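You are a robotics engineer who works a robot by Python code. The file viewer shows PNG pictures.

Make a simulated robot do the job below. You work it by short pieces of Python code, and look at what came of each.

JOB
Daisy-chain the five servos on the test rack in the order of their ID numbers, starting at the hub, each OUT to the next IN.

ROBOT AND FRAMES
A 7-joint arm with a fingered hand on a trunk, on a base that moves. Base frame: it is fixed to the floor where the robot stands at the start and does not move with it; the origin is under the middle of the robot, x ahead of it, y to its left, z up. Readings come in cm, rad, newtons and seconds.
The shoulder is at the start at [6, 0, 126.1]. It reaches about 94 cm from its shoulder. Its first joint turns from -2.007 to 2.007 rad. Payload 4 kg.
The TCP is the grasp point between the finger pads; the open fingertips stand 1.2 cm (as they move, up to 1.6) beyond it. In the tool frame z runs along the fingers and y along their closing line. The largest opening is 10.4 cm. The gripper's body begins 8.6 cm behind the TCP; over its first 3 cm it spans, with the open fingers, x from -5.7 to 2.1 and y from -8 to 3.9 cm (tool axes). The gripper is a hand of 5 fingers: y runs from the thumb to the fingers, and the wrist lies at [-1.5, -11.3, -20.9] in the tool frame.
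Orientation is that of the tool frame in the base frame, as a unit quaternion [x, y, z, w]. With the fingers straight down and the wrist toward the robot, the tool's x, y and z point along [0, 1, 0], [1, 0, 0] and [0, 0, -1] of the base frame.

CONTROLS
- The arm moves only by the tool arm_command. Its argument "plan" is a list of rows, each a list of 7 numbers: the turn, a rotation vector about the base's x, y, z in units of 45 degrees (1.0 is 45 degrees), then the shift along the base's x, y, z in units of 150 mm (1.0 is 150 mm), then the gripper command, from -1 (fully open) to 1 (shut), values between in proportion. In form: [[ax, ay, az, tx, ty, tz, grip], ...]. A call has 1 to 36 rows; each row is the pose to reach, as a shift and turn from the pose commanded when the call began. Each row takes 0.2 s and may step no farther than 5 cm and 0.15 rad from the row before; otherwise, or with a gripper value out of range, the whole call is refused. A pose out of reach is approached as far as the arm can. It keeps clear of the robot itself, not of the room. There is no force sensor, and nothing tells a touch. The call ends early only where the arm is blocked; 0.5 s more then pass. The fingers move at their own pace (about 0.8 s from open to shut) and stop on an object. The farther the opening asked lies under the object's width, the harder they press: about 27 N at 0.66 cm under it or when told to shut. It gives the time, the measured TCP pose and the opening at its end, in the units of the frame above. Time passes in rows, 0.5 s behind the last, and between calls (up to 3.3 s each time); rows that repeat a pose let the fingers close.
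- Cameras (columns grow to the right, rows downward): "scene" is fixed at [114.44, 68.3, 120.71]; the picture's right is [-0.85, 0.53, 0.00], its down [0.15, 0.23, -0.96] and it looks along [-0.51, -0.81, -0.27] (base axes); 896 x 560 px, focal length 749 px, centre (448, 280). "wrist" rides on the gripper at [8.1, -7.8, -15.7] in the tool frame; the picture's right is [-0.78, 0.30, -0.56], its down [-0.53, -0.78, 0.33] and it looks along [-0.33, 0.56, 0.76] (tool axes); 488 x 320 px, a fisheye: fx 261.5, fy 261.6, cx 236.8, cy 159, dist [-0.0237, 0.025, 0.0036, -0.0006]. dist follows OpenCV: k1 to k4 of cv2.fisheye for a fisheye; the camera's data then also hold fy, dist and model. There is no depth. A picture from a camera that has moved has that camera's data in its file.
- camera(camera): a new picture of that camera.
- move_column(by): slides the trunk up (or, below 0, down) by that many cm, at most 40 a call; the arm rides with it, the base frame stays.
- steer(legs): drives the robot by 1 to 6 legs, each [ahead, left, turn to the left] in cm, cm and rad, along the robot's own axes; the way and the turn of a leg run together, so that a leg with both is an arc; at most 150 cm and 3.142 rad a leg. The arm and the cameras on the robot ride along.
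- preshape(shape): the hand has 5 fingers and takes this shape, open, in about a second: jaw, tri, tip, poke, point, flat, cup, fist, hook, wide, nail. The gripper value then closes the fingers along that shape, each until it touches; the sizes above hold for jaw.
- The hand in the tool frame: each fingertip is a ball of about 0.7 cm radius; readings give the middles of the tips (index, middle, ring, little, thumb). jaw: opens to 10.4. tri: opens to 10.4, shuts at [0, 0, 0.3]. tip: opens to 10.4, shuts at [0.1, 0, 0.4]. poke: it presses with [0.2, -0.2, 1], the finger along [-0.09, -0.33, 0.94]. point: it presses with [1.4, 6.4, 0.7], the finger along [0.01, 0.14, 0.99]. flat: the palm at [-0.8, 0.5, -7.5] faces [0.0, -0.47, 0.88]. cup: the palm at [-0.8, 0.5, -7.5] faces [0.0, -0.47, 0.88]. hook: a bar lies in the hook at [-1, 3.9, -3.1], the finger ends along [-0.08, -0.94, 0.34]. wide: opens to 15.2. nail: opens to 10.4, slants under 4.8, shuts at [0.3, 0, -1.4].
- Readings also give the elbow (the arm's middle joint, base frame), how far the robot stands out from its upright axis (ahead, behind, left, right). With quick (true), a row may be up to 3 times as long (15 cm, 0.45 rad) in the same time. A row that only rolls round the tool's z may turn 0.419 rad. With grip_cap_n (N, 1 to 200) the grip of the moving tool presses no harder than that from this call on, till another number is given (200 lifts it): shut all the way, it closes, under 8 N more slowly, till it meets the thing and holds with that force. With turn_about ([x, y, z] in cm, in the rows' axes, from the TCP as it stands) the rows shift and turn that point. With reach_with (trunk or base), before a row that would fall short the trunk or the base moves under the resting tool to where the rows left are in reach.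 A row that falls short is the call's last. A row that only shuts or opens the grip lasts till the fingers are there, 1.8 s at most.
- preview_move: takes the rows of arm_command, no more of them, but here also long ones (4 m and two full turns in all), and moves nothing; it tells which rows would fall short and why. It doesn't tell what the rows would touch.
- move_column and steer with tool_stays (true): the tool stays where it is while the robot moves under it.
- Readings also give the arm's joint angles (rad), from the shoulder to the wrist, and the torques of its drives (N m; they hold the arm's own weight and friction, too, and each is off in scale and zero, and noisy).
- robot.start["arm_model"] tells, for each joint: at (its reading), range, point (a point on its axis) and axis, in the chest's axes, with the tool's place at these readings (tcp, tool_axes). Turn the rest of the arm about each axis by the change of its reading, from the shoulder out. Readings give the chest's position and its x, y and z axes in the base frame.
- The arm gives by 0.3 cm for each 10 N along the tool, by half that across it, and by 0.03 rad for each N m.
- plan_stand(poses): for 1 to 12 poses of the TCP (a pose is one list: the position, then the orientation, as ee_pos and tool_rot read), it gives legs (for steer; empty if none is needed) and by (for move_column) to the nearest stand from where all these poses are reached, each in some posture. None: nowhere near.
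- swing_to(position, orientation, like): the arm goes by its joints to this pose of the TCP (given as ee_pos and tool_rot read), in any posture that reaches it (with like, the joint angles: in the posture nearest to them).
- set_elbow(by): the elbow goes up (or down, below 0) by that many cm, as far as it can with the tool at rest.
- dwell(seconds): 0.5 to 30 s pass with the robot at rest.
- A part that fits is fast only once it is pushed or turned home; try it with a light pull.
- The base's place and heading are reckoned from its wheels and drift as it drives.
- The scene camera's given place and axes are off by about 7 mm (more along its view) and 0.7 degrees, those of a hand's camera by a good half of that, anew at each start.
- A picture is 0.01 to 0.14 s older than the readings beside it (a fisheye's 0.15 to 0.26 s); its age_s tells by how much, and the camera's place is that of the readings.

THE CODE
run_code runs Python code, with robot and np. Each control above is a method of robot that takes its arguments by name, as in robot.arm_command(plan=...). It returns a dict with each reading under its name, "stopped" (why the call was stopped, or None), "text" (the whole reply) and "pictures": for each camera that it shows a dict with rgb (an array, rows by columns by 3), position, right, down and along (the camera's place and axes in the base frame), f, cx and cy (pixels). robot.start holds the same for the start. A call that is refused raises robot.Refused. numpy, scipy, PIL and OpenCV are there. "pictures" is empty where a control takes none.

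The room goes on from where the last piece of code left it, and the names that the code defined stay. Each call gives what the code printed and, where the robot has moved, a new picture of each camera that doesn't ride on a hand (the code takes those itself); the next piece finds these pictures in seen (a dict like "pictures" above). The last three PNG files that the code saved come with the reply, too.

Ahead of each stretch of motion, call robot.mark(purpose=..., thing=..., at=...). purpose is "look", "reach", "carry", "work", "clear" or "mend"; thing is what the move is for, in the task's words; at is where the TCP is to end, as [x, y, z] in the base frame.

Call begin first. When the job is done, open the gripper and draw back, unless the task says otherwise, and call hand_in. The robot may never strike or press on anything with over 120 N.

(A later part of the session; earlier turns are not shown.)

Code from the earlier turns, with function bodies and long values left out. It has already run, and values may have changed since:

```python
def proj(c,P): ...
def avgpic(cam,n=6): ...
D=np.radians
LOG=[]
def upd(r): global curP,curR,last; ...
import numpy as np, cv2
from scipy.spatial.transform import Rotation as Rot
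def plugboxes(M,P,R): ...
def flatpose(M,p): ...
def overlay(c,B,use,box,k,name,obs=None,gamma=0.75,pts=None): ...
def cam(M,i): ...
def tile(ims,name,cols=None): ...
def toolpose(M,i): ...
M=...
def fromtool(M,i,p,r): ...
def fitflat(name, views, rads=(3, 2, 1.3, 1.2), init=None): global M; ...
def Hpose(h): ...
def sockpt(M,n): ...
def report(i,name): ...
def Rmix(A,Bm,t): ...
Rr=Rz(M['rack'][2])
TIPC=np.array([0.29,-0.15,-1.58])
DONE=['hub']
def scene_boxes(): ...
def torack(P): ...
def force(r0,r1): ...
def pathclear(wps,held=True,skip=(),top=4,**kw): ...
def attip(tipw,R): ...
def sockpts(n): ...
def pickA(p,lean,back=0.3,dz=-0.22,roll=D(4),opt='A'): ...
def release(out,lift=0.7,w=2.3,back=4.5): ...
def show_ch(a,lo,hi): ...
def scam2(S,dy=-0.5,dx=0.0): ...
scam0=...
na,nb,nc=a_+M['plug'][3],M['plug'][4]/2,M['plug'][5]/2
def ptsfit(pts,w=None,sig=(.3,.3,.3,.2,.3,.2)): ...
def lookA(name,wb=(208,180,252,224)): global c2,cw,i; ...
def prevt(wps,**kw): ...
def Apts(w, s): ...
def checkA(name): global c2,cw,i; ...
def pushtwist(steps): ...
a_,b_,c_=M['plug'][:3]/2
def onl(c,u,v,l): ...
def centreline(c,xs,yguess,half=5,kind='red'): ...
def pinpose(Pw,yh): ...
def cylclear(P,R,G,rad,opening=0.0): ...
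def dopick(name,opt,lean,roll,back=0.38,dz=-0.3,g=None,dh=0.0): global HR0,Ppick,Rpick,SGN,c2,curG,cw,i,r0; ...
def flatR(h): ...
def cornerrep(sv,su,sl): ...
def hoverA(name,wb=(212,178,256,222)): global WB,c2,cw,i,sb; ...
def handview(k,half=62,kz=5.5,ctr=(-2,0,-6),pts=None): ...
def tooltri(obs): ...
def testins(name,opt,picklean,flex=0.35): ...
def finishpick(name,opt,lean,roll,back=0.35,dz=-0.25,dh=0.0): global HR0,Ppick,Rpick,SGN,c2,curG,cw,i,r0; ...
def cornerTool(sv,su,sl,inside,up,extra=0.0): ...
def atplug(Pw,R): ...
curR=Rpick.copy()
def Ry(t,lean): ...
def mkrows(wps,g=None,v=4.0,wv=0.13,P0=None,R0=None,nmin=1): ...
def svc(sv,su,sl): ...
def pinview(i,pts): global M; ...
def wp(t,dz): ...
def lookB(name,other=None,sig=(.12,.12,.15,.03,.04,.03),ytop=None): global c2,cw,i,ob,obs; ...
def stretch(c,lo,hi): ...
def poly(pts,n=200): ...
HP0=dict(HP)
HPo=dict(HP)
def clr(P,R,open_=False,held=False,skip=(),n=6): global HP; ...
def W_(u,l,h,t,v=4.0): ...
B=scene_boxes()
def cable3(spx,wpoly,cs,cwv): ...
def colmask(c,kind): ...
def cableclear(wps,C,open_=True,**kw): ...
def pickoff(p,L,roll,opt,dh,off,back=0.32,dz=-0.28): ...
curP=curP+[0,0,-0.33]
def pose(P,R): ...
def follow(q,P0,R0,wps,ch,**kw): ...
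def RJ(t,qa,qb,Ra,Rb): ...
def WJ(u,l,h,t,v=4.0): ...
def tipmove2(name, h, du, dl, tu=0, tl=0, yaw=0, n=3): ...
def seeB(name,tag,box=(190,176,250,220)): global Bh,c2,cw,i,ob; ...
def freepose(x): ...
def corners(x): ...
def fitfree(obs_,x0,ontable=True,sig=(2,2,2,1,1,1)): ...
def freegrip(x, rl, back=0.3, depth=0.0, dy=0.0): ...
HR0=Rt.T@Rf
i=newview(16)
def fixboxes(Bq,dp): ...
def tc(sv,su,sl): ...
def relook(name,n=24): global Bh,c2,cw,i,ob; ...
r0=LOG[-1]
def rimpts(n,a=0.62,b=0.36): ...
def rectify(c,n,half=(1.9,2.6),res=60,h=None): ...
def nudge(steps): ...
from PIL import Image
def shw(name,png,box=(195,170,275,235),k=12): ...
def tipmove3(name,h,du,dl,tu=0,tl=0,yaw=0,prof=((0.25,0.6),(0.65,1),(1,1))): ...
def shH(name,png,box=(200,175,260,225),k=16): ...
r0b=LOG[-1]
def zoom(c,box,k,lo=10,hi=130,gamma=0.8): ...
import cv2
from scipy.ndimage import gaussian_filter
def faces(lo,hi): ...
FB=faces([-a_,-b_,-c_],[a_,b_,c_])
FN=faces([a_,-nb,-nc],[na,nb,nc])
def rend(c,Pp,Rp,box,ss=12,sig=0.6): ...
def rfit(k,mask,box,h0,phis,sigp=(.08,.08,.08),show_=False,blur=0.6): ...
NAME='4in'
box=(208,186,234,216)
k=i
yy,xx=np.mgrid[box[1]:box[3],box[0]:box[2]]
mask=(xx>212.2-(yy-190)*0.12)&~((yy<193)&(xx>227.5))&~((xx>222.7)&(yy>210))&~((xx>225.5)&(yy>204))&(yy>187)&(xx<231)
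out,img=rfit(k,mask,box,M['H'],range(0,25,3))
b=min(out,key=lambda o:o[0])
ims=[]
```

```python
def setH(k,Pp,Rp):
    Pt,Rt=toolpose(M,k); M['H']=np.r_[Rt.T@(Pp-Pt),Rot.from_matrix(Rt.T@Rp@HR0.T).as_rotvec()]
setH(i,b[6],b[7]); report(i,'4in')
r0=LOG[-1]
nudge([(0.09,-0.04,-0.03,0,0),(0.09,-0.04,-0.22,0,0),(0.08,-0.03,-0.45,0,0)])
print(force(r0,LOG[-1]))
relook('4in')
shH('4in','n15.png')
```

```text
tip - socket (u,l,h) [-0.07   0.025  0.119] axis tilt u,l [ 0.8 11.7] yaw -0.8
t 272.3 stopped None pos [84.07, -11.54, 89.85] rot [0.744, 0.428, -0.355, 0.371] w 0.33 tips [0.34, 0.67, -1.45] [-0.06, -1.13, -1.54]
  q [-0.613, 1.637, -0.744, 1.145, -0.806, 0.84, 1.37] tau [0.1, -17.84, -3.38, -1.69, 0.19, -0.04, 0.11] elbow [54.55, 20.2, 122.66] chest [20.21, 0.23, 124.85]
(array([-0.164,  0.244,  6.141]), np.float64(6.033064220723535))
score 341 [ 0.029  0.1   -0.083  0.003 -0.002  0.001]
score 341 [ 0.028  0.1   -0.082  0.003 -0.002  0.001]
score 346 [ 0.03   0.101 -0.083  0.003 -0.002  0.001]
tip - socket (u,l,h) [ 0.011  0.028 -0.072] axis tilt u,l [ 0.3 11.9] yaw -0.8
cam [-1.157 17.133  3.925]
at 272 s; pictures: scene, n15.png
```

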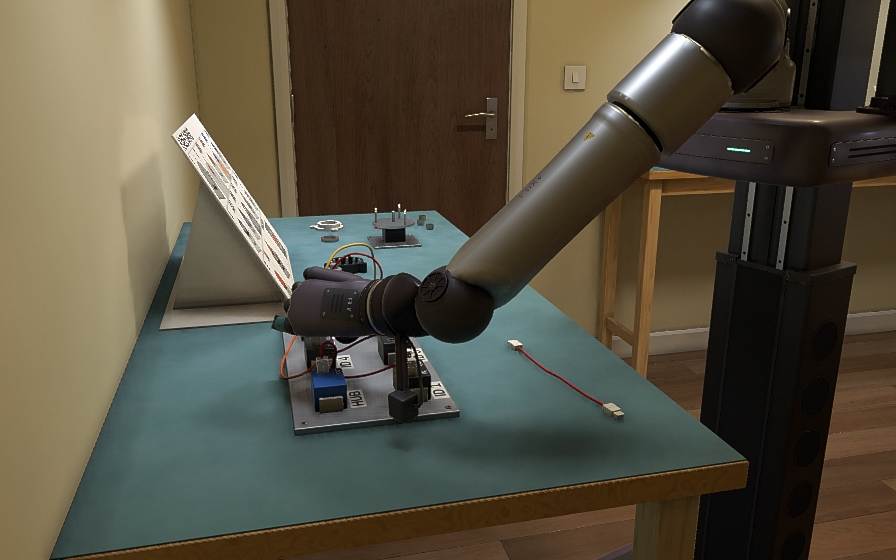

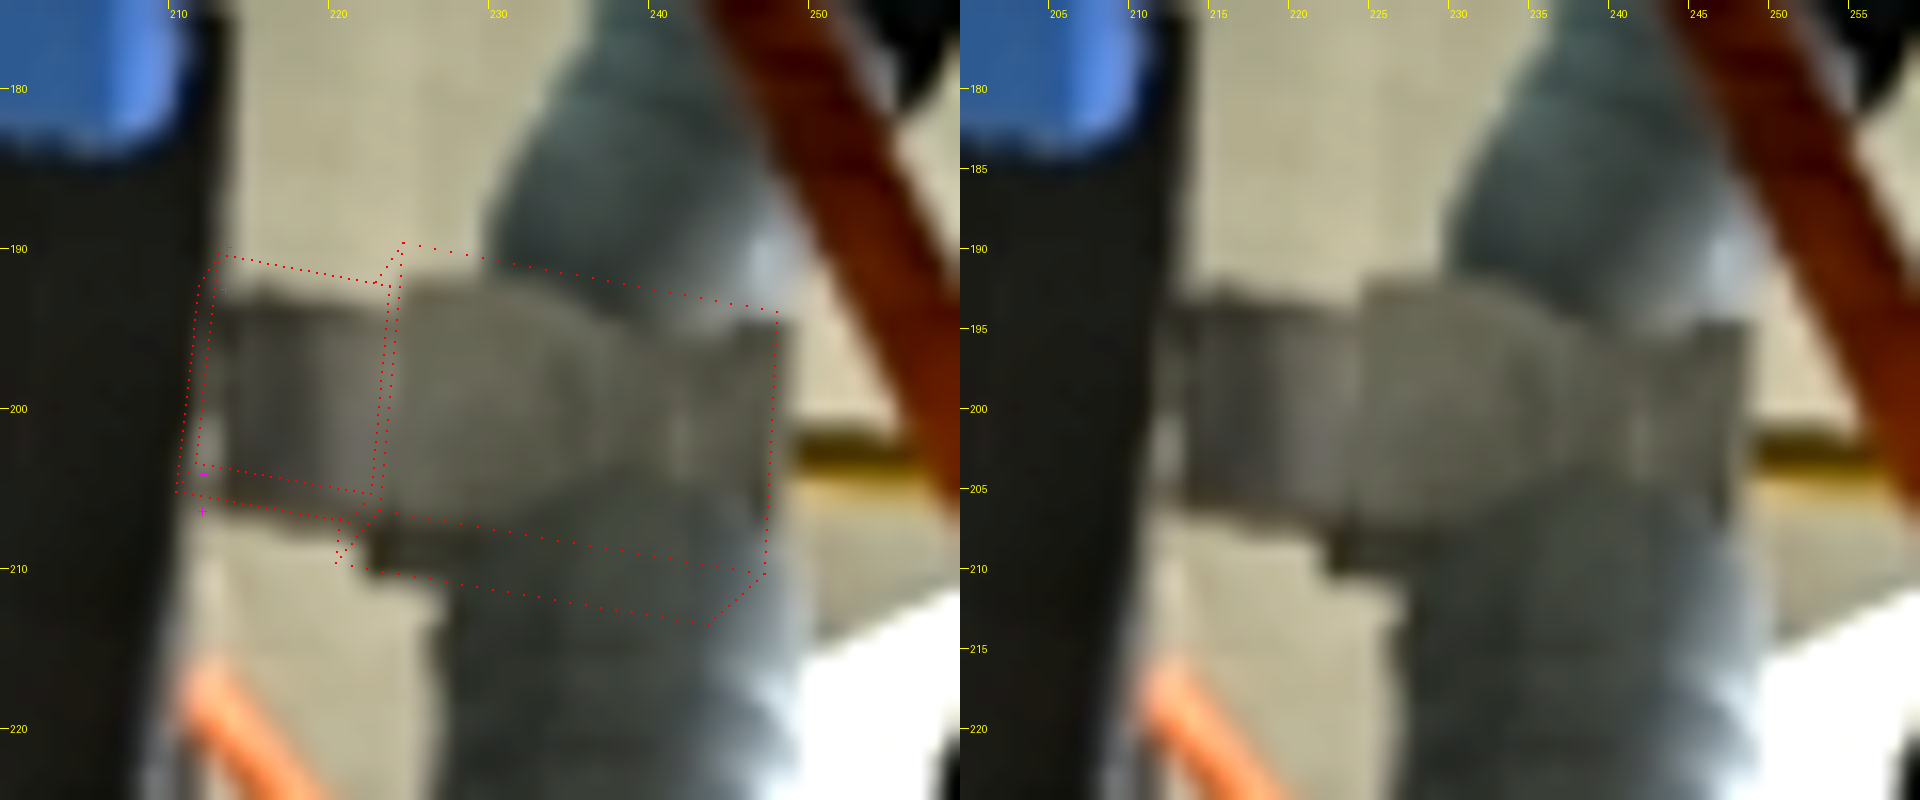

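```python
nudge([(0,0,0.4,0,0),(-0.03,0.2,0.68,0,0),(-0.07,0.35,0.68,0,0),(-0.07,0.35,0.52,0,0)])
print(force(r0,LOG[-1]))
relook('4in')
shH('4in','n16.png')
```

```text
t 273.3 stopped None pos [84.28, -11.32, 89.96] rot [0.744, 0.428, -0.356, 0.371] w 0.35 tips [0.34, 0.67, -1.45] [-0.06, -1.13, -1.54]
  q [-0.618, 1.63, -0.742, 1.148, -0.805, 0.843, 1.363] tau [-0.29, -20.22, -6.15, -1.59, -0.47, 1.07, 0.06] elbow [54.53, 19.98, 122.66] chest [20.29, 0.22, 124.83]
(array([ 0.777, -0.288, -0.552]), np.float64(-0.11743423595718222))
score 381 [ 0.063  0.022 -0.109  0.001  0.001 -0.   ]
score 379 [ 0.061  0.02  -0.108  0.     0.002 -0.   ]
score 380 [ 0.062  0.02  -0.108  0.     0.001 -0.   ]
tip - socket (u,l,h) [0.061 0.366 0.12 ] axis tilt u,l [ 0.2 11.9] yaw -0.8
cam [-1.1   17.471  4.119]
at 273 s; pictures: scene, n16.png
```

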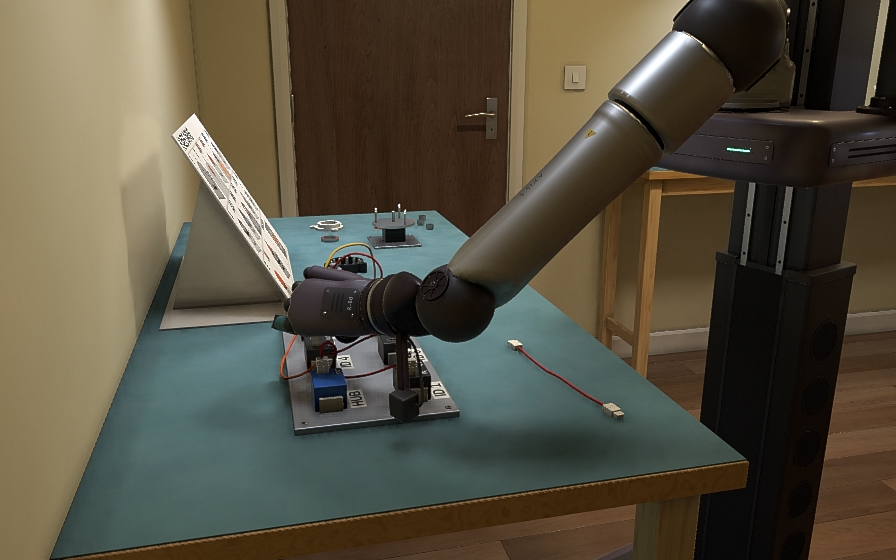

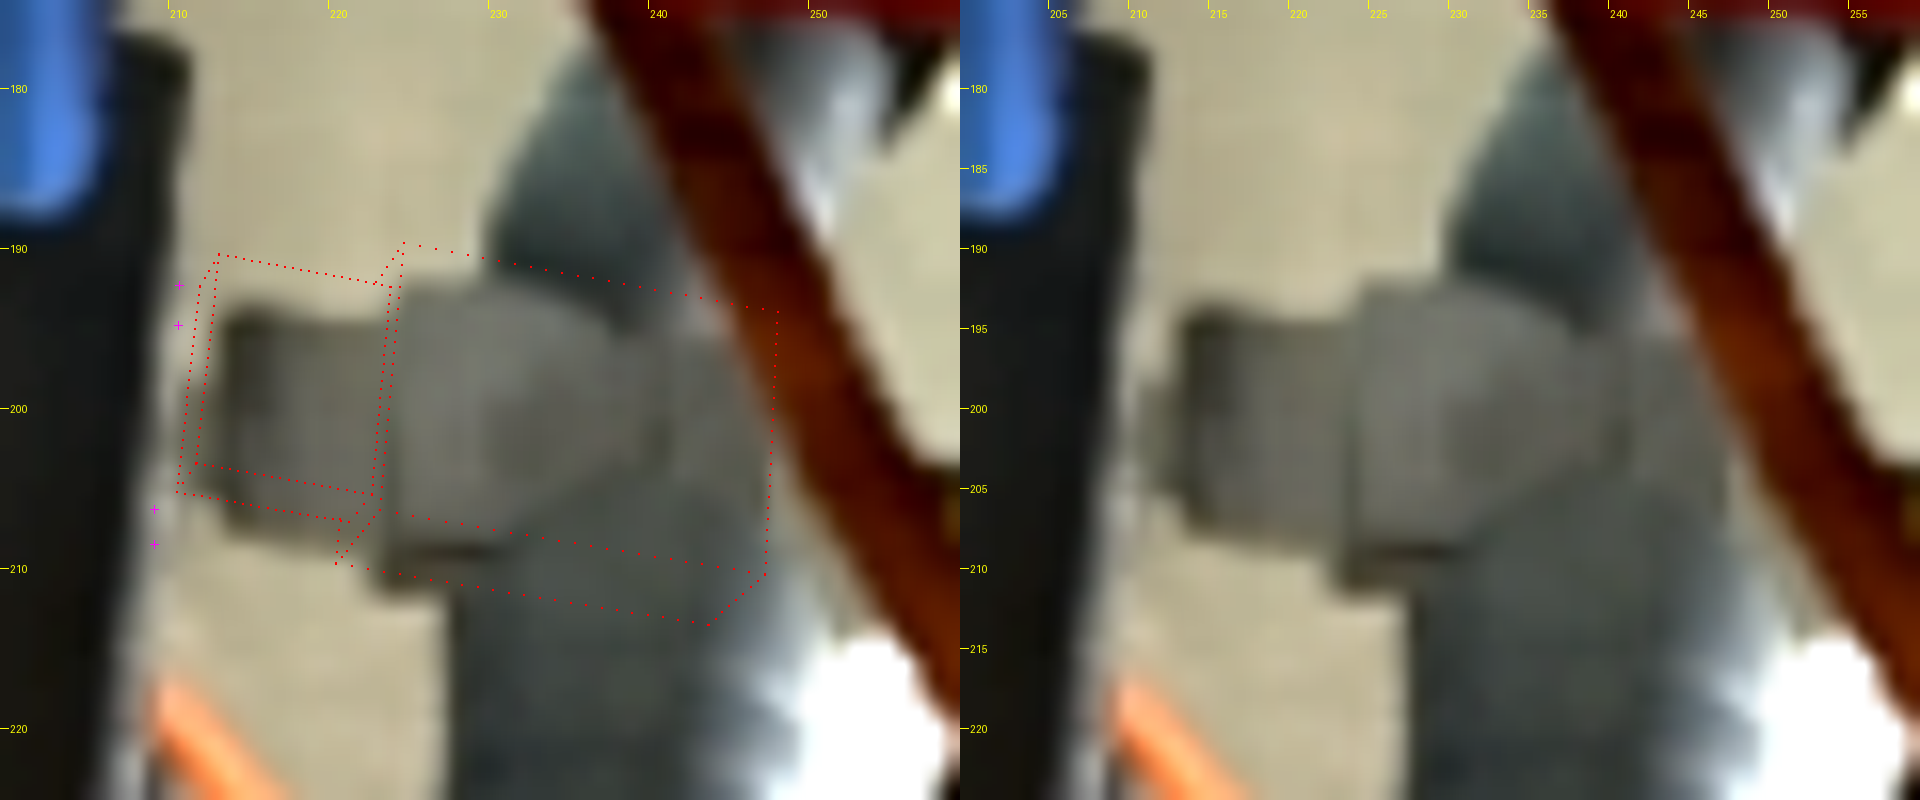

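```python
r0=LOG[-1]
nudge([(0.02,0.07,0,0,0),(0.02,0.07,-0.12,0,0),(0.02,0.07,-0.32,0,0),(0.02,0.06,-0.52,0,0)])
print(force(r0,LOG[-1]))
relook('4in')
shH('4in','n17.png')
```

```text
t 274.5 stopped None pos [84.25, -11.19, 89.65] rot [0.744, 0.428, -0.355, 0.371] w 0.35 tips [0.34, 0.67, -1.45] [-0.22, -1.08, -1.59]
  q [-0.613, 1.641, -0.74, 1.133, -0.801, 0.848, 1.365] tau [-0.95, -18.52, -3.89, -1.45, 0.07, 0.09, 0.07] elbow [54.67, 20.22, 122.66] chest [20.23, 0.23, 124.85]
(array([ 0.75 , -1.194,  4.309]), np.float64(4.807372600348009))
score 334 [-0.01  -0.001 -0.119  0.001  0.002  0.   ]
score 335 [-0.008  0.    -0.12   0.001  0.001  0.   ]
score 334 [-0.007 -0.    -0.119  0.001  0.001  0.   ]
tip - socket (u,l,h) [ 0.092  0.475 -0.258] axis tilt u,l [ 0.1 11.9] yaw -0.8
cam [-1.073 17.578  3.727]
at 275 s; pictures: scene, n17.png
```

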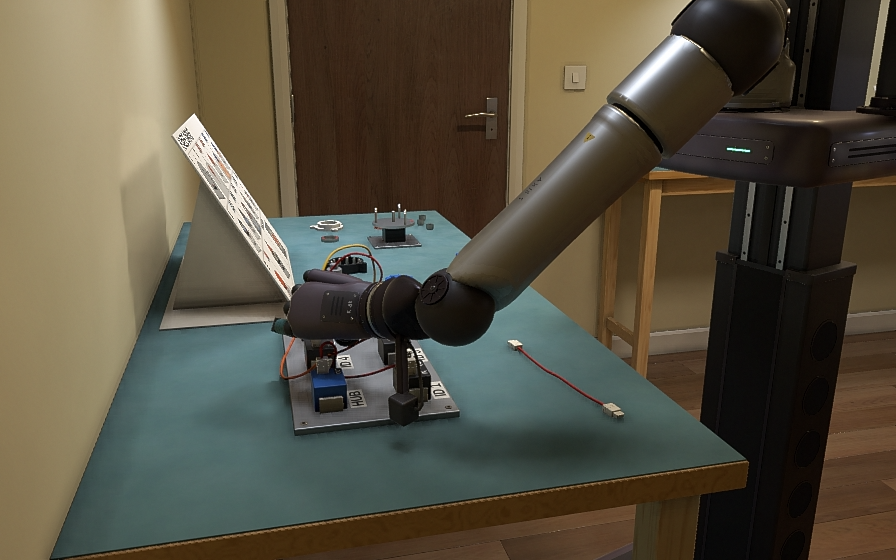

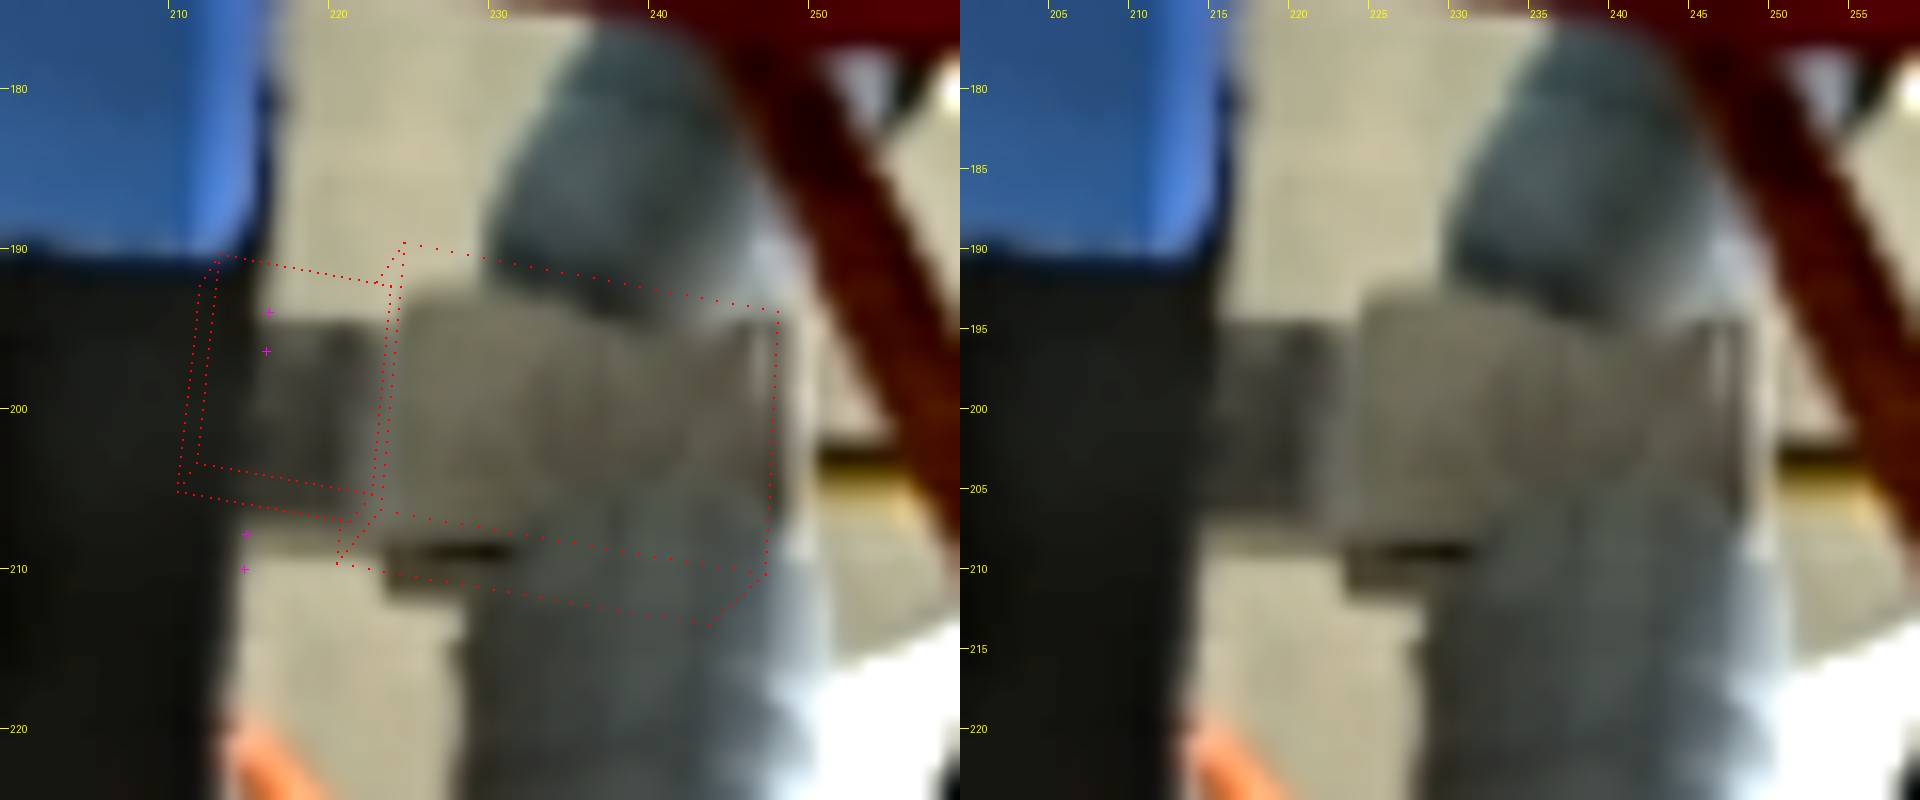

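```python
nudge([(-0.02,-0.03,-0.2,0,0),(-0.04,-0.07,-0.4,0,0)])
print(force(r0,LOG[-1]))
relook('4in')
shw('4in','n18.png',(200,175,260,225),16)
```

```text
t 275.3 stopped None pos [84.27, -11.15, 89.48] rot [0.743, 0.428, -0.354, 0.373] w 0.35 tips [0.34, 0.67, -1.45] [-0.18, -0.93, -1.66]
  q [-0.613, 1.648, -0.74, 1.126, -0.801, 0.852, 1.367] tau [-0.32, -17.15, -2.11, -1.43, 0.58, -0.19, 0.12] elbow [54.54, 20.14, 122.2] chest [20.22, 0.22, 124.84]
(array([ 0.654, -0.634,  8.033]), np.float64(8.43370126846486))
score 302 [-0.077  0.032 -0.089  0.002  0.006  0.004]
score 297 [-0.074  0.033 -0.089  0.002  0.005  0.004]
score 303 [-0.075  0.033 -0.089  0.002  0.005  0.004]
tip - socket (u,l,h) [ 0.091  0.484 -0.462] axis tilt u,l [ 0.6 11.8] yaw -0.8
cam [-1.077 17.586  3.465]
at 275 s; pictures: scene, n18.png
```

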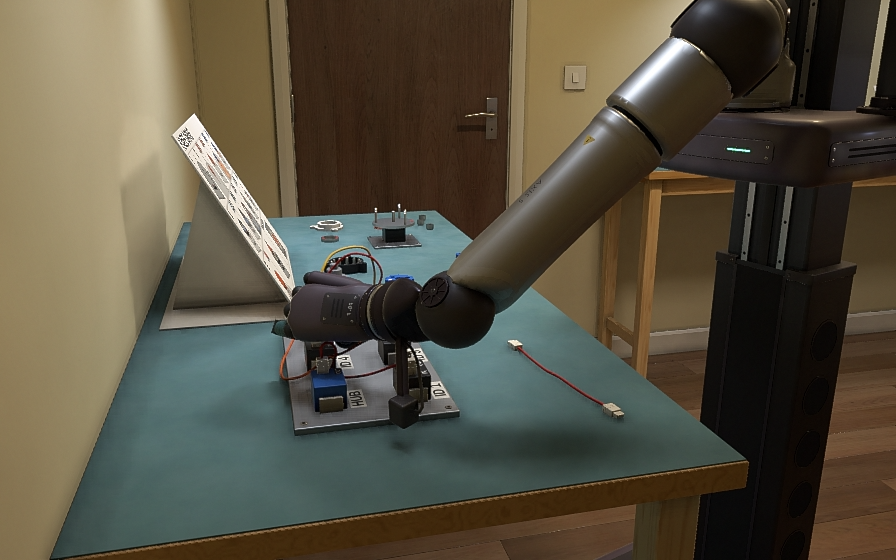

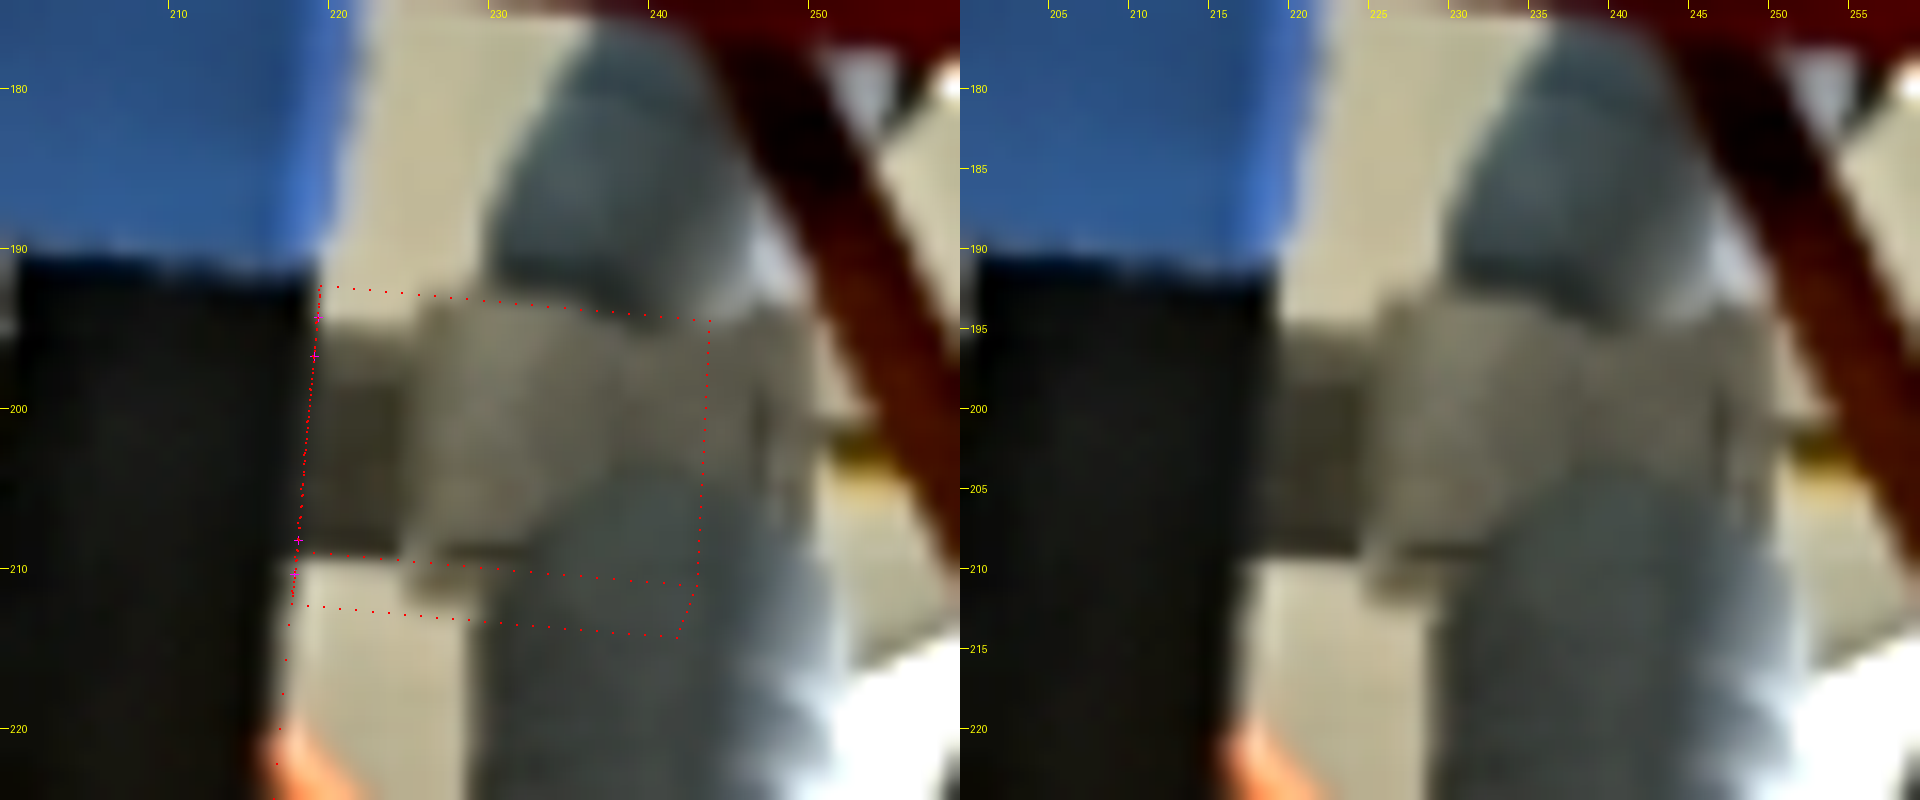

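```python
nudge([(-0.08,-0.06,-0.1,0,0),(-0.11,-0.1,-0.35,0,0),(-0.11,-0.13,-0.6,0,0)])
print(force(r0,LOG[-1]))
relook('4in')
shw('4in','n19.png',(200,175,260,225),16)
```

```text
t 276.3 stopped None pos [84.09, -11.11, 88.98] rot [0.744, 0.427, -0.353, 0.372] w 0.33 tips [0.34, 0.67, -1.45] [-0.23, -0.95, -1.68]
  q [-0.609, 1.658, -0.74, 1.119, -0.799, 0.85, 1.372] tau [0.42, -14.78, -1.05, -0.32, 0.86, -0.58, 0.16] elbow [54.52, 19.88, 121.91] chest [20.13, 0.28, 125.07]
(array([ 1.701,  0.895, 11.519]), np.float64(12.375567406360325))
score 287 [ 0.108 -0.012 -0.041  0.002  0.002  0.004]
score 283 [ 0.11  -0.013 -0.039  0.002  0.002  0.004]
score 285 [ 0.108 -0.012 -0.041  0.002  0.002  0.004]
tip - socket (u,l,h) [ 0.073  0.439 -0.807] axis tilt u,l [ 0.6 12. ] yaw -0.7
cam [-1.118 17.533  3.17 ]
at 276 s; pictures: scene, n19.png
```

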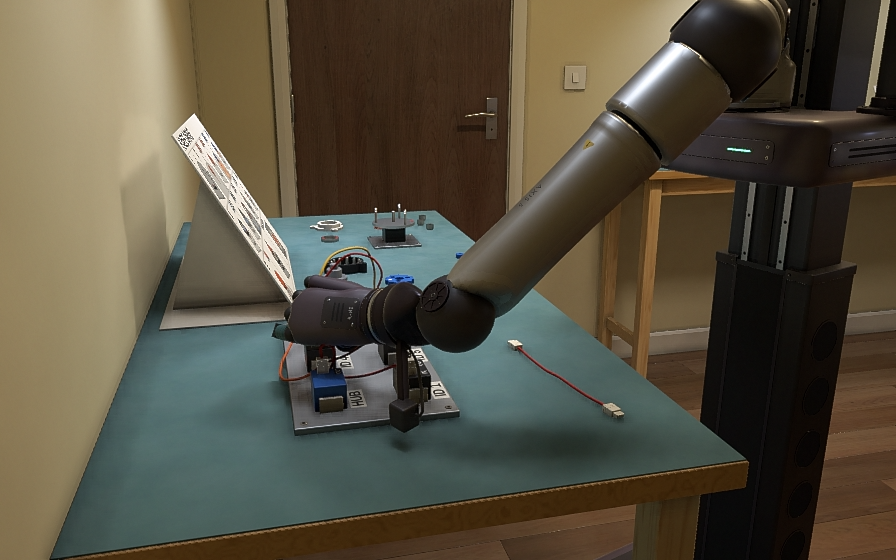

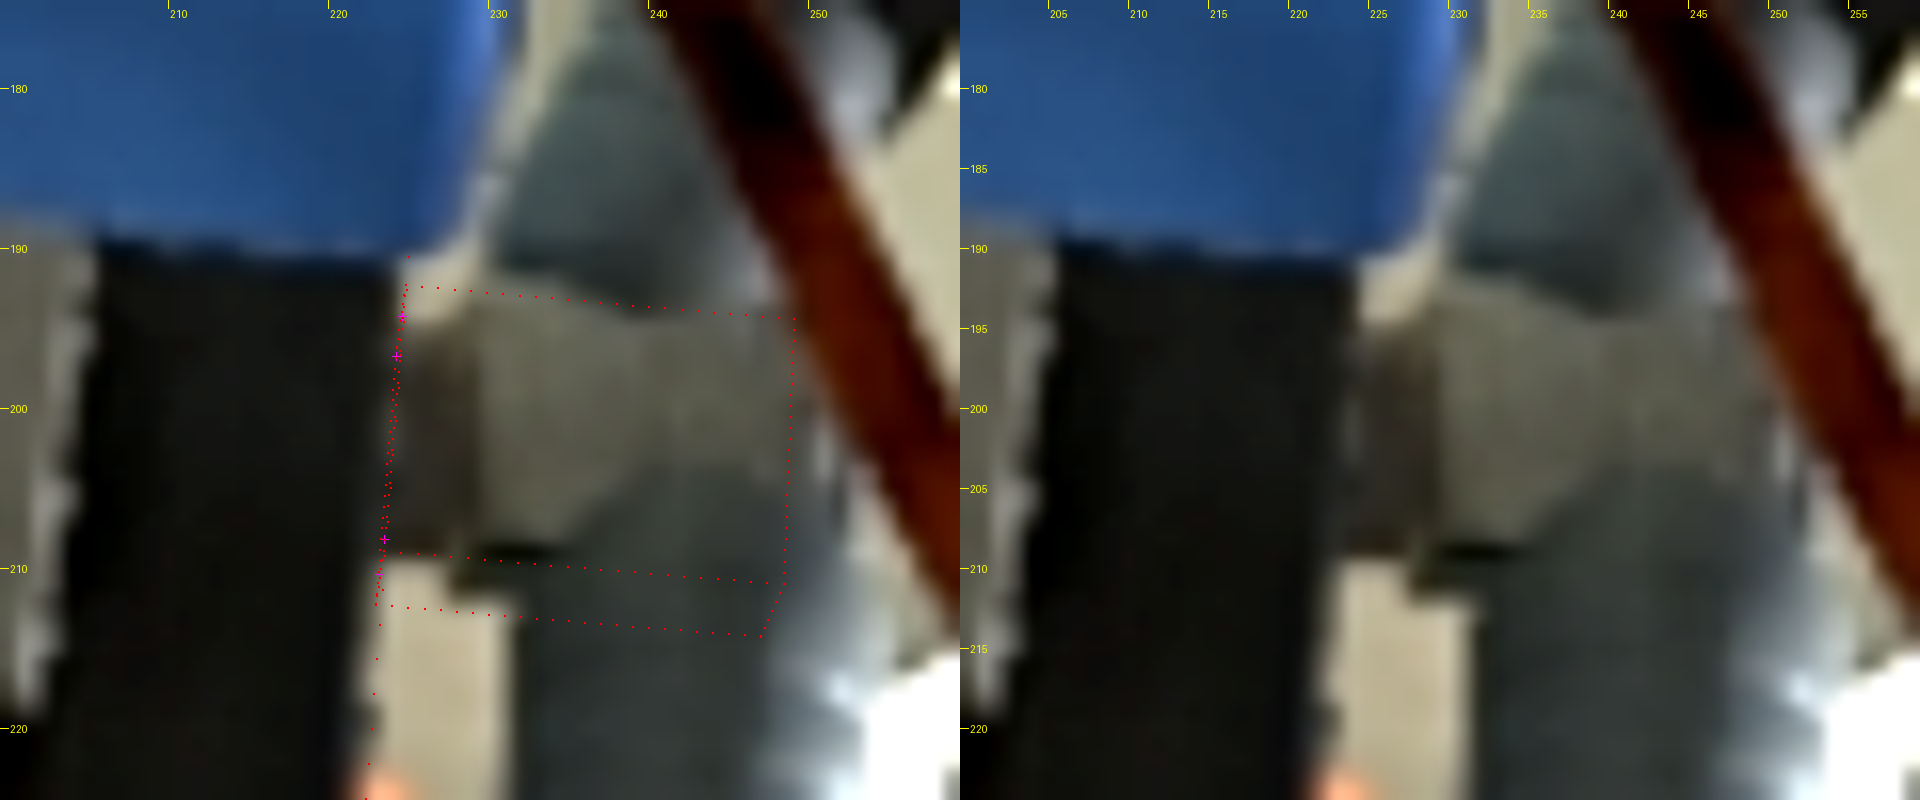

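```python
nudge([(-0.04,0,-0.12,1.5,0.6),(-0.06,0,-0.35,3,1.2)])
print(force(r0,LOG[-1]))
relook('4in')
shw('4in','n20.png',(205,175,265,225),16)
```

```text
t 277.2 stopped None pos [84.07, -11.2, 88.89] rot [0.755, 0.418, -0.33, 0.382] w 0.36 tips [0.34, 0.67, -1.45] [-0.32, -0.87, -1.85]
  q [-0.628, 1.677, -0.763, 1.131, -0.798, 0.84, 1.45] tau [0.55, -12.1, 1.33, 0.12, 1.6, -1.65, 0.17] elbow [54.19, 20.37, 121.54] chest [20.09, 0.19, 124.91]
(array([ 2.449,  1.309, 17.189]), np.float64(18.401680714242335))
score 196 [-0.071 -0.061 -0.116  0.004 -0.001 -0.   ]
score 240 [-0.127 -0.065 -0.118  0.004 -0.003 -0.004]
score 197 [-0.071 -0.062 -0.115  0.004 -0.001 -0.   ]
tip - socket (u,l,h) [ 0.091  0.483 -1.176] axis tilt u,l [ 3.2 13.3] yaw -0.6
cam [-1.174 17.548  2.882]
at 277 s; pictures: scene, n20.png
```

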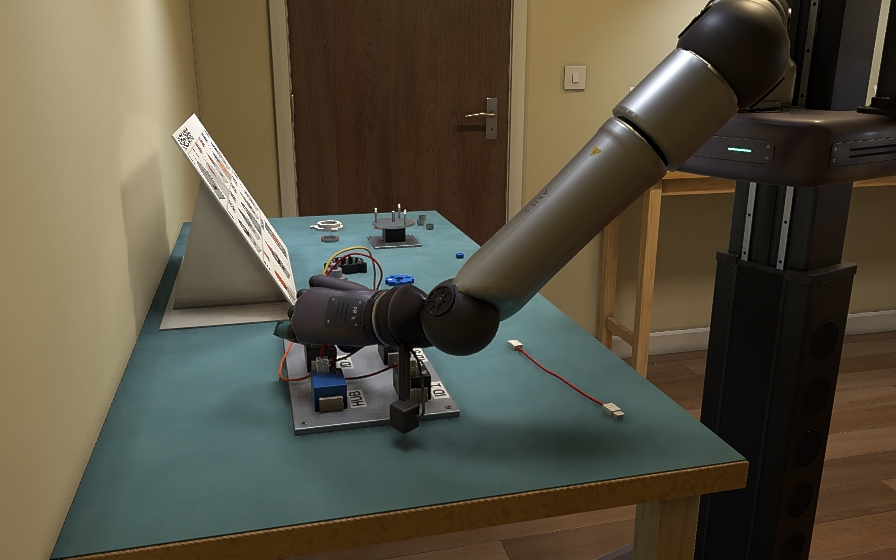

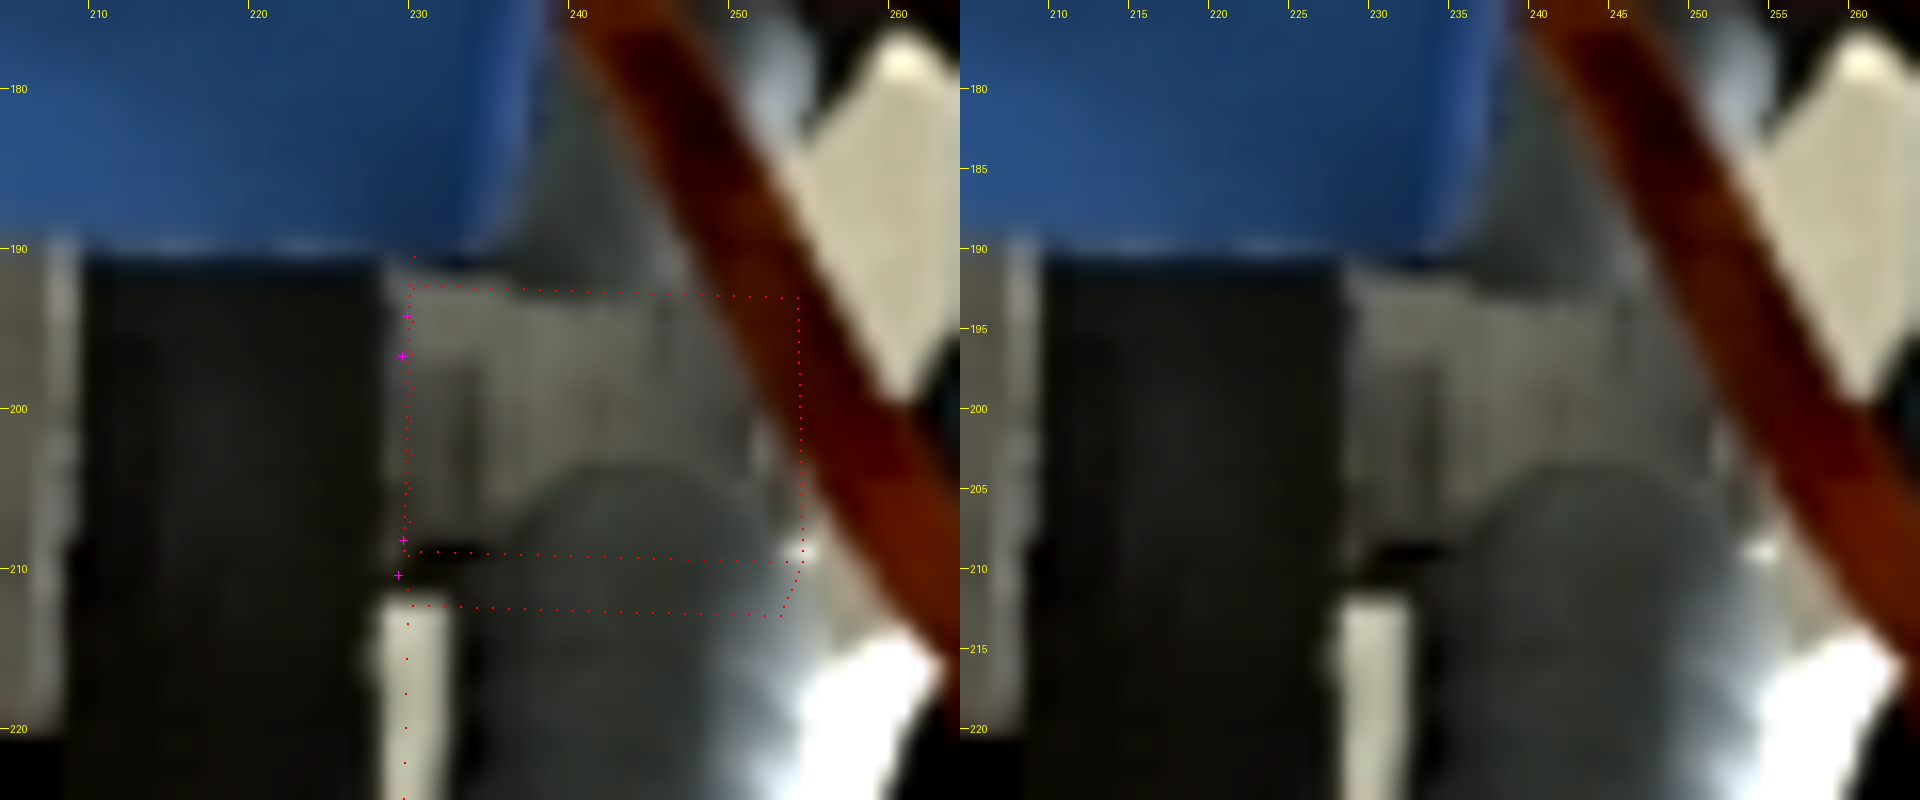

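```python
print(HP0); print(HPo); print(TIPC); print(list(B)); print(DONE)
print('Br',M['pBr'],torack(np.r_[M['pBr'][:2],85.1]),'Bl',M['pBl'],torack(np.r_[M['pBl'][:2],85.1]))
for n in ('5in','4out','4in'): print(n,sockpt(M,n),torack(sockpt(M,n)))
```

```text
{'idx': ([0.35, 1, -1.45], 0.75), 'dip': ([0.55, 2.7, -1.45], 0.8), 'pip': ([1.0, 4.4, -3.5], 0.9), 'thumb': ([0.3, -1.3, -1.55], 0.8), 'tip': ([0.3, -4.0, -2.7], 0.9), 'tmp': ([0.3, -4.5, -6], 1.6), 'mpip': ([np.float64(-1.2844704711901833), np.float64(3.2854992388021067), np.float64(-3.4856147974046086)], 0.95), 'rpip': ([np.float64(-3.021770963220951), np.float64(2.418889808326044), np.float64(-3.8696565165227628)], 0.95), 'lpip': ([np.float64(-4.5653424848708815), np.float64(1.3175572169457581), np.float64(-4.73596947059474)], 0.85), 'mtip': ([-0.9, -0.4, -5], 0.7), 'ltip': ([-3.6, -0.7, -6.4], 0.7), 'palm': ([-1.3, -1.2, -11.5], 3.0), 'cam': ([np.float64(8.1), np.float64(-7.8), np.float64(-15.7)], 2.0), 'wrist': ([-1.5, -11.3, -20.9], 4.5), 'mdip': ([-0.9, -0.3, -3.3], 0.8), 'imcp': ([np.float64(1.222528568205557), np.float64(2.969591779814219), np.float64(-7.996648238198878)], 0.95), 'mmcp': ([np.float64(-0.9503043915123522), np.float64(3.497264572030961), np.float64(-7.980266363458982)], 0.95), 'rmcp': ([np.float64(-2.9974342105441374), np.float64(2.923384917207716), np.float64(-8.127800232019647)], 0.95), 'lmcp': ([np.float64(-4.778112750716187), np.float64(2.0449546952077102), np.float64(-8.188179546253068)], 0.9), 'uln1': ([-4.9, -0.3, -10.6], 1.0), 'uln2': ([-4.4, -2.5, -13.0], 1.1), 'thenar': ([0.6, -4.0, -7.0], 1.7), 'ldip': ([-3.8, -0.6, -4.9], 0.75), 'rdip': ([-2.5, -0.5, -3.9], 0.8), 'wr2': ([-1.5, -6.5, -15.5], 3.3)}
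{'idx': ([0.27, 1.9, -1.35], 0.75), 'dip': ([0.5, 3.6, -1.5], 0.8), 'pip': ([1.0, 5.0, -3.7], 0.9), 'thumb': ([0.2, -2.0, -1.5], 0.8), 'tip': ([0.3, -4.5, -2.9], 0.9), 'tmp': ([0.3, -4.5, -6], 1.6), 'mpip': ([np.float64(-1.2844704711901833), np.float64(3.2854992388021067), np.float64(-3.4856147974046086)], 0.95), 'rpip': ([np.float64(-3.021770963220951), np.float64(2.418889808326044), np.float64(-3.8696565165227628)], 0.95), 'lpip': ([np.float64(-4.5653424848708815), np.float64(1.3175572169457581), np.float64(-4.73596947059474)], 0.85), 'mtip': ([-0.9, -0.4, -5], 0.7), 'ltip': ([-3.6, -0.7, -6.4], 0.7), 'palm': ([-1.3, -1.2, -11.5], 3.0), 'cam': ([np.float64(8.1), np.float64(-7.8), np.float64(-15.7)], 2.0), 'wrist': ([-1.5, -11.3, -20.9], 4.5), 'mdip': ([-0.9, -0.3, -3.3], 0.8), 'imcp': ([np.float64(1.222528568205557), np.float64(2.969591779814219), np.float64(-7.996648238198878)], 0.95), 'mmcp': ([np.float64(-0.9503043915123522), np.float64(3.497264572030961), np.float64(-7.980266363458982)], 0.95), 'rmcp': ([np.float64(-2.9974342105441374), np.float64(2.923384917207716), np.float64(-8.127800232019647)], 0.95), 'lmcp': ([np.float64(-4.778112750716187), np.float64(2.0449546952077102), np.float64(-8.188179546253068)], 0.9), 'uln1': ([-4.9, -0.3, -10.6], 1.0), 'uln2': ([-4.4, -2.5, -13.0], 1.1), 'thenar': ([0.6, -4.0, -7.0], 1.7), 'ldip': ([-3.8, -0.6, -4.9], 0.75), 'rdip': ([-2.5, -0.5, -3.9], 0.8), 'wr2': ([-1.5, -6.5, -15.5], 3.3)}
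[ 0.29 -0.15 -1.58]
['plate', 'shub', 'khub1', 'khub-1', 's4', 'k41', 'k4-1', 's2', 'k21', 'k2-1', 's1', 'k11', 'k1-1', 's5', 'k51', 'k5-1', 's3', 'k31', 'k3-1', 'b_hub', 'b_1in', 'b_1out', 'b_2in', 'b_3in', 'b_2out', 'b_3out']
['hub', '1in', '1out', '2in', '3in', '2out', '3out']
Br [59.37  -4.069 -1.656] [-20.515  -1.143  -0.004] Bl [62.06  16.234  1.419] [-24.184  19.006  -0.004]
5in [75.774 -6.801 88.643] [-4.064  1.29   3.539]
4out [ 83.516 -11.999  88.643] [ 4.899 -1.281  3.539]
4in [84.305 -9.552 88.643] [4.899 1.29  3.539]
at 277 s; pictures: none, as the robot has not moved
```

```python
DONE.append('4in'); B=scene_boxes()
S=avgpic('scene',16); cs0=scam0(S)
for nm in ('Br','Bl'):
    pold=M['p'+nm].copy(); fitflat(nm,[(cs0,None)],rads=(2,1.3,1.2)); print(pold)
ch=np.array(last['chest'] if 'chest' in last else LOG[-1]['chest position']) if False else None
print([k for k in last if k!='pictures'])
qn=np.array(last['joint angles'])
for L in (40,43,46):
    Pp,Rp=pickA(M['pBr'],D(L),back=0.35,dz=-0.28,roll=D(4),opt='A')
    print(L,Pp,clr(Pp,Rp,open_=True,skip=('idx','thumb')))
    wps=[(curP+[0,0,1.5],curR,1),(curP+Rr@[0,1.5,7],curR,3),(curP+Rr@[-8,3,11],Rmix(curR,Rp,0.35)),(Pp+[2,1,10],Rmix(curR,Rp,0.9)),(Pp+[0,0,3],Rp,2.5),(Pp,Rp,1)]
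    print(prevt(wps))
ims=[]
for nm in ('Br','Bl'):
    Bf=dict(zip(('bF','nF'),plugboxes(M,*flatpose(M,M['p'+nm])))); b=proj(cs0,Bf['bF'][0])[0]
    ims.append(overlay(cs0,Bf,list(Bf),(b[0]-22,b[1]-16,b[0]+22,b[1]+17),16,None,gamma=.8))
tile(ims,'n21.png')
```

```text
Br [59.377 -4.049 -1.656] -94.9 sd [0.028 0.037 0.038] n 34 rms 1.13
[59.37  -4.069 -1.656]
Bl [62.054 16.242  1.412] 80.9 sd [0.017 0.018 0.02 ] n 51 rms 0.78
[62.06  16.234  1.419]
['stopped', 'text', 'clock', 'ee_pos', 'tool_rot', 'gripper_width', 'shape', 'fingertips', 'joint angles', 'joint torques', 'elbow', "joints allow a turn about the tool's z of", 'trunk travel left (down, up)', 'robot x, y, heading', 'stands out', 'chest position', 'chest axes']
40 [59.521 -4.952 84.493] [('dip', -0.3, 'table'), ('tip', 0.2, 'table'), ('pip', 1.0, 'table'), ('mdip', 1.7, 'table'), ('tmp', 1.9, 'table'), ('mpip', 2.2, 'table')]
(16, 'every row is in reach')
43 [59.512 -5.003 84.559] [('dip', -0.3, 'table'), ('tip', 0.2, 'table'), ('pip', 0.9, 'table'), ('mdip', 1.7, 'table'), ('tmp', 1.7, 'table'), ('mpip', 2.2, 'table')]
(16, 'every row is in reach')
46 [59.503 -5.051 84.628] [('dip', -0.3, 'table'), ('tip', 0.1, 'table'), ('pip', 0.8, 'table'), ('tmp', 1.6, 'table'), ('mdip', 1.6, 'table'), ('thenar', 2.0, 'table')]
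(16, 'every row is in reach')
at 277 s; pictures: scene, n21.png
```

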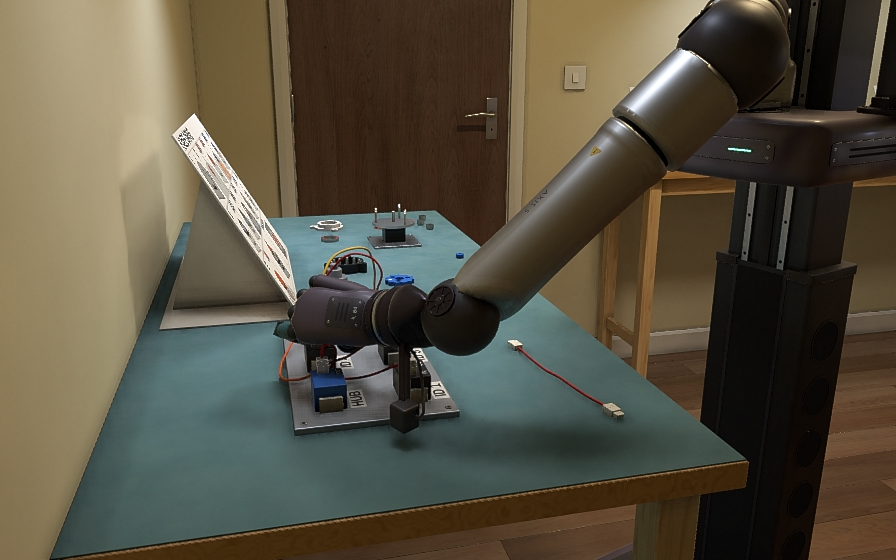

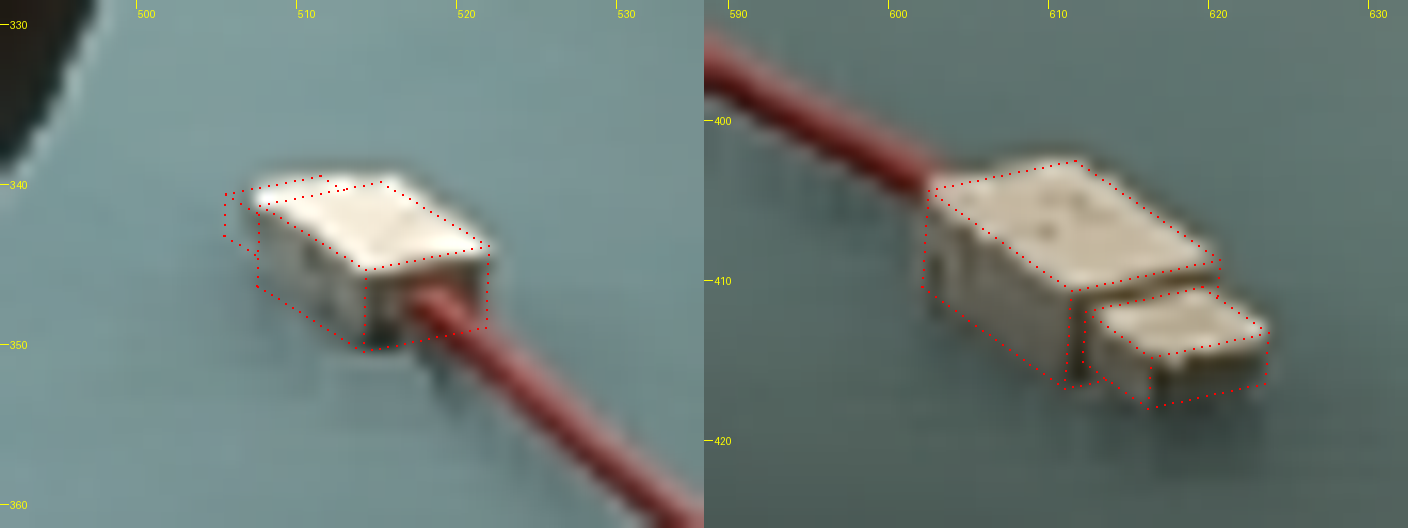

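```python
for L in (46,40,34,28): testins('5in','A',D(L))
for L in (24,28,34): testins('4out','B',D(L))
Pp,Rp=pickA(M['pBr'],D(44),back=0.35,dz=-0.28,roll=D(4),opt='A')
P1=curP+[0,0,0.85]
wps=[(P1+Rr@[0,0.2,1.0],curR,1),(P1+Rr@[0,1.2,6.5],curR,3),(P1+Rr@[-8,2.5,10.5],Rmix(curR,Rp,0.35)),(Pp+[2.5,1,10],Rmix(curR,Rp,0.9)),(Pp+[0,0,2.6],Rp,2.5)]
HP=HPo; pathclear(wps[1:],held=False); HP=HP0
print(prevt(wps))
```

```text
5in A insert lean 44 [('rdip', -0.2, 's5'), ('mdip', 0.5, 's5'), ('rpip', 0.5, 's5'), ('dip', 1.1, 's5'), ('uln1', 1.1, 'b_3in')]
5in A insert lean 50 [('rdip', -0.5, 's5'), ('uln1', 0.1, 'b_3in'), ('mdip', 0.3, 's5'), ('rpip', 0.4, 's5'), ('lmcp', 0.9, 's3')]
5in A insert lean 56 [('uln1', -1.0, 'b_3in'), ('rdip', -0.7, 's5'), ('mdip', 0.0, 's5'), ('rpip', 0.4, 's5'), ('lmcp', 0.5, 's3')]
5in A insert lean 62 [('uln1', -1.2, 'b_3in'), ('rdip', -0.8, 's5'), ('palm', -0.4, 'b_3in'), ('mdip', -0.2, 's5'), ('lpip', 0.1, 'plate')]
4out B insert lean 66 [('cam', 0.0, 'k11'), ('mdip', 0.6, 'b_4in'), ('dip', 0.9, 's4'), ('mtip', 1.0, 'b_4in'), ('tip', 1.3, 's4')]
4out B insert lean 62 [('cam', 0.4, 's1'), ('mdip', 0.7, 'b_4in'), ('dip', 0.9, 's4'), ('mtip', 1.2, 'b_4in'), ('tip', 1.3, 's4')]
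4out B insert lean 56 [('dip', 0.9, 's4'), ('mdip', 0.9, 'b_4in'), ('cam', 1.0, 'b_1in'), ('tip', 1.4, 's4'), ('mtip', 1.4, 'b_4in')]
rows 12 [('thumb', (1.4, 'b_4in', 1)), ('idx', (2.2, 'table', 12)), ('dip', (2.3, 'table', 12)), ('tip', (2.7, 'table', 12)), ('pip', (3.5, 'table', 12)), ('mdip', (3.5, 'b_4in', 1))]
(14, 'every row is in reach')
at 277 s; pictures: scene
```

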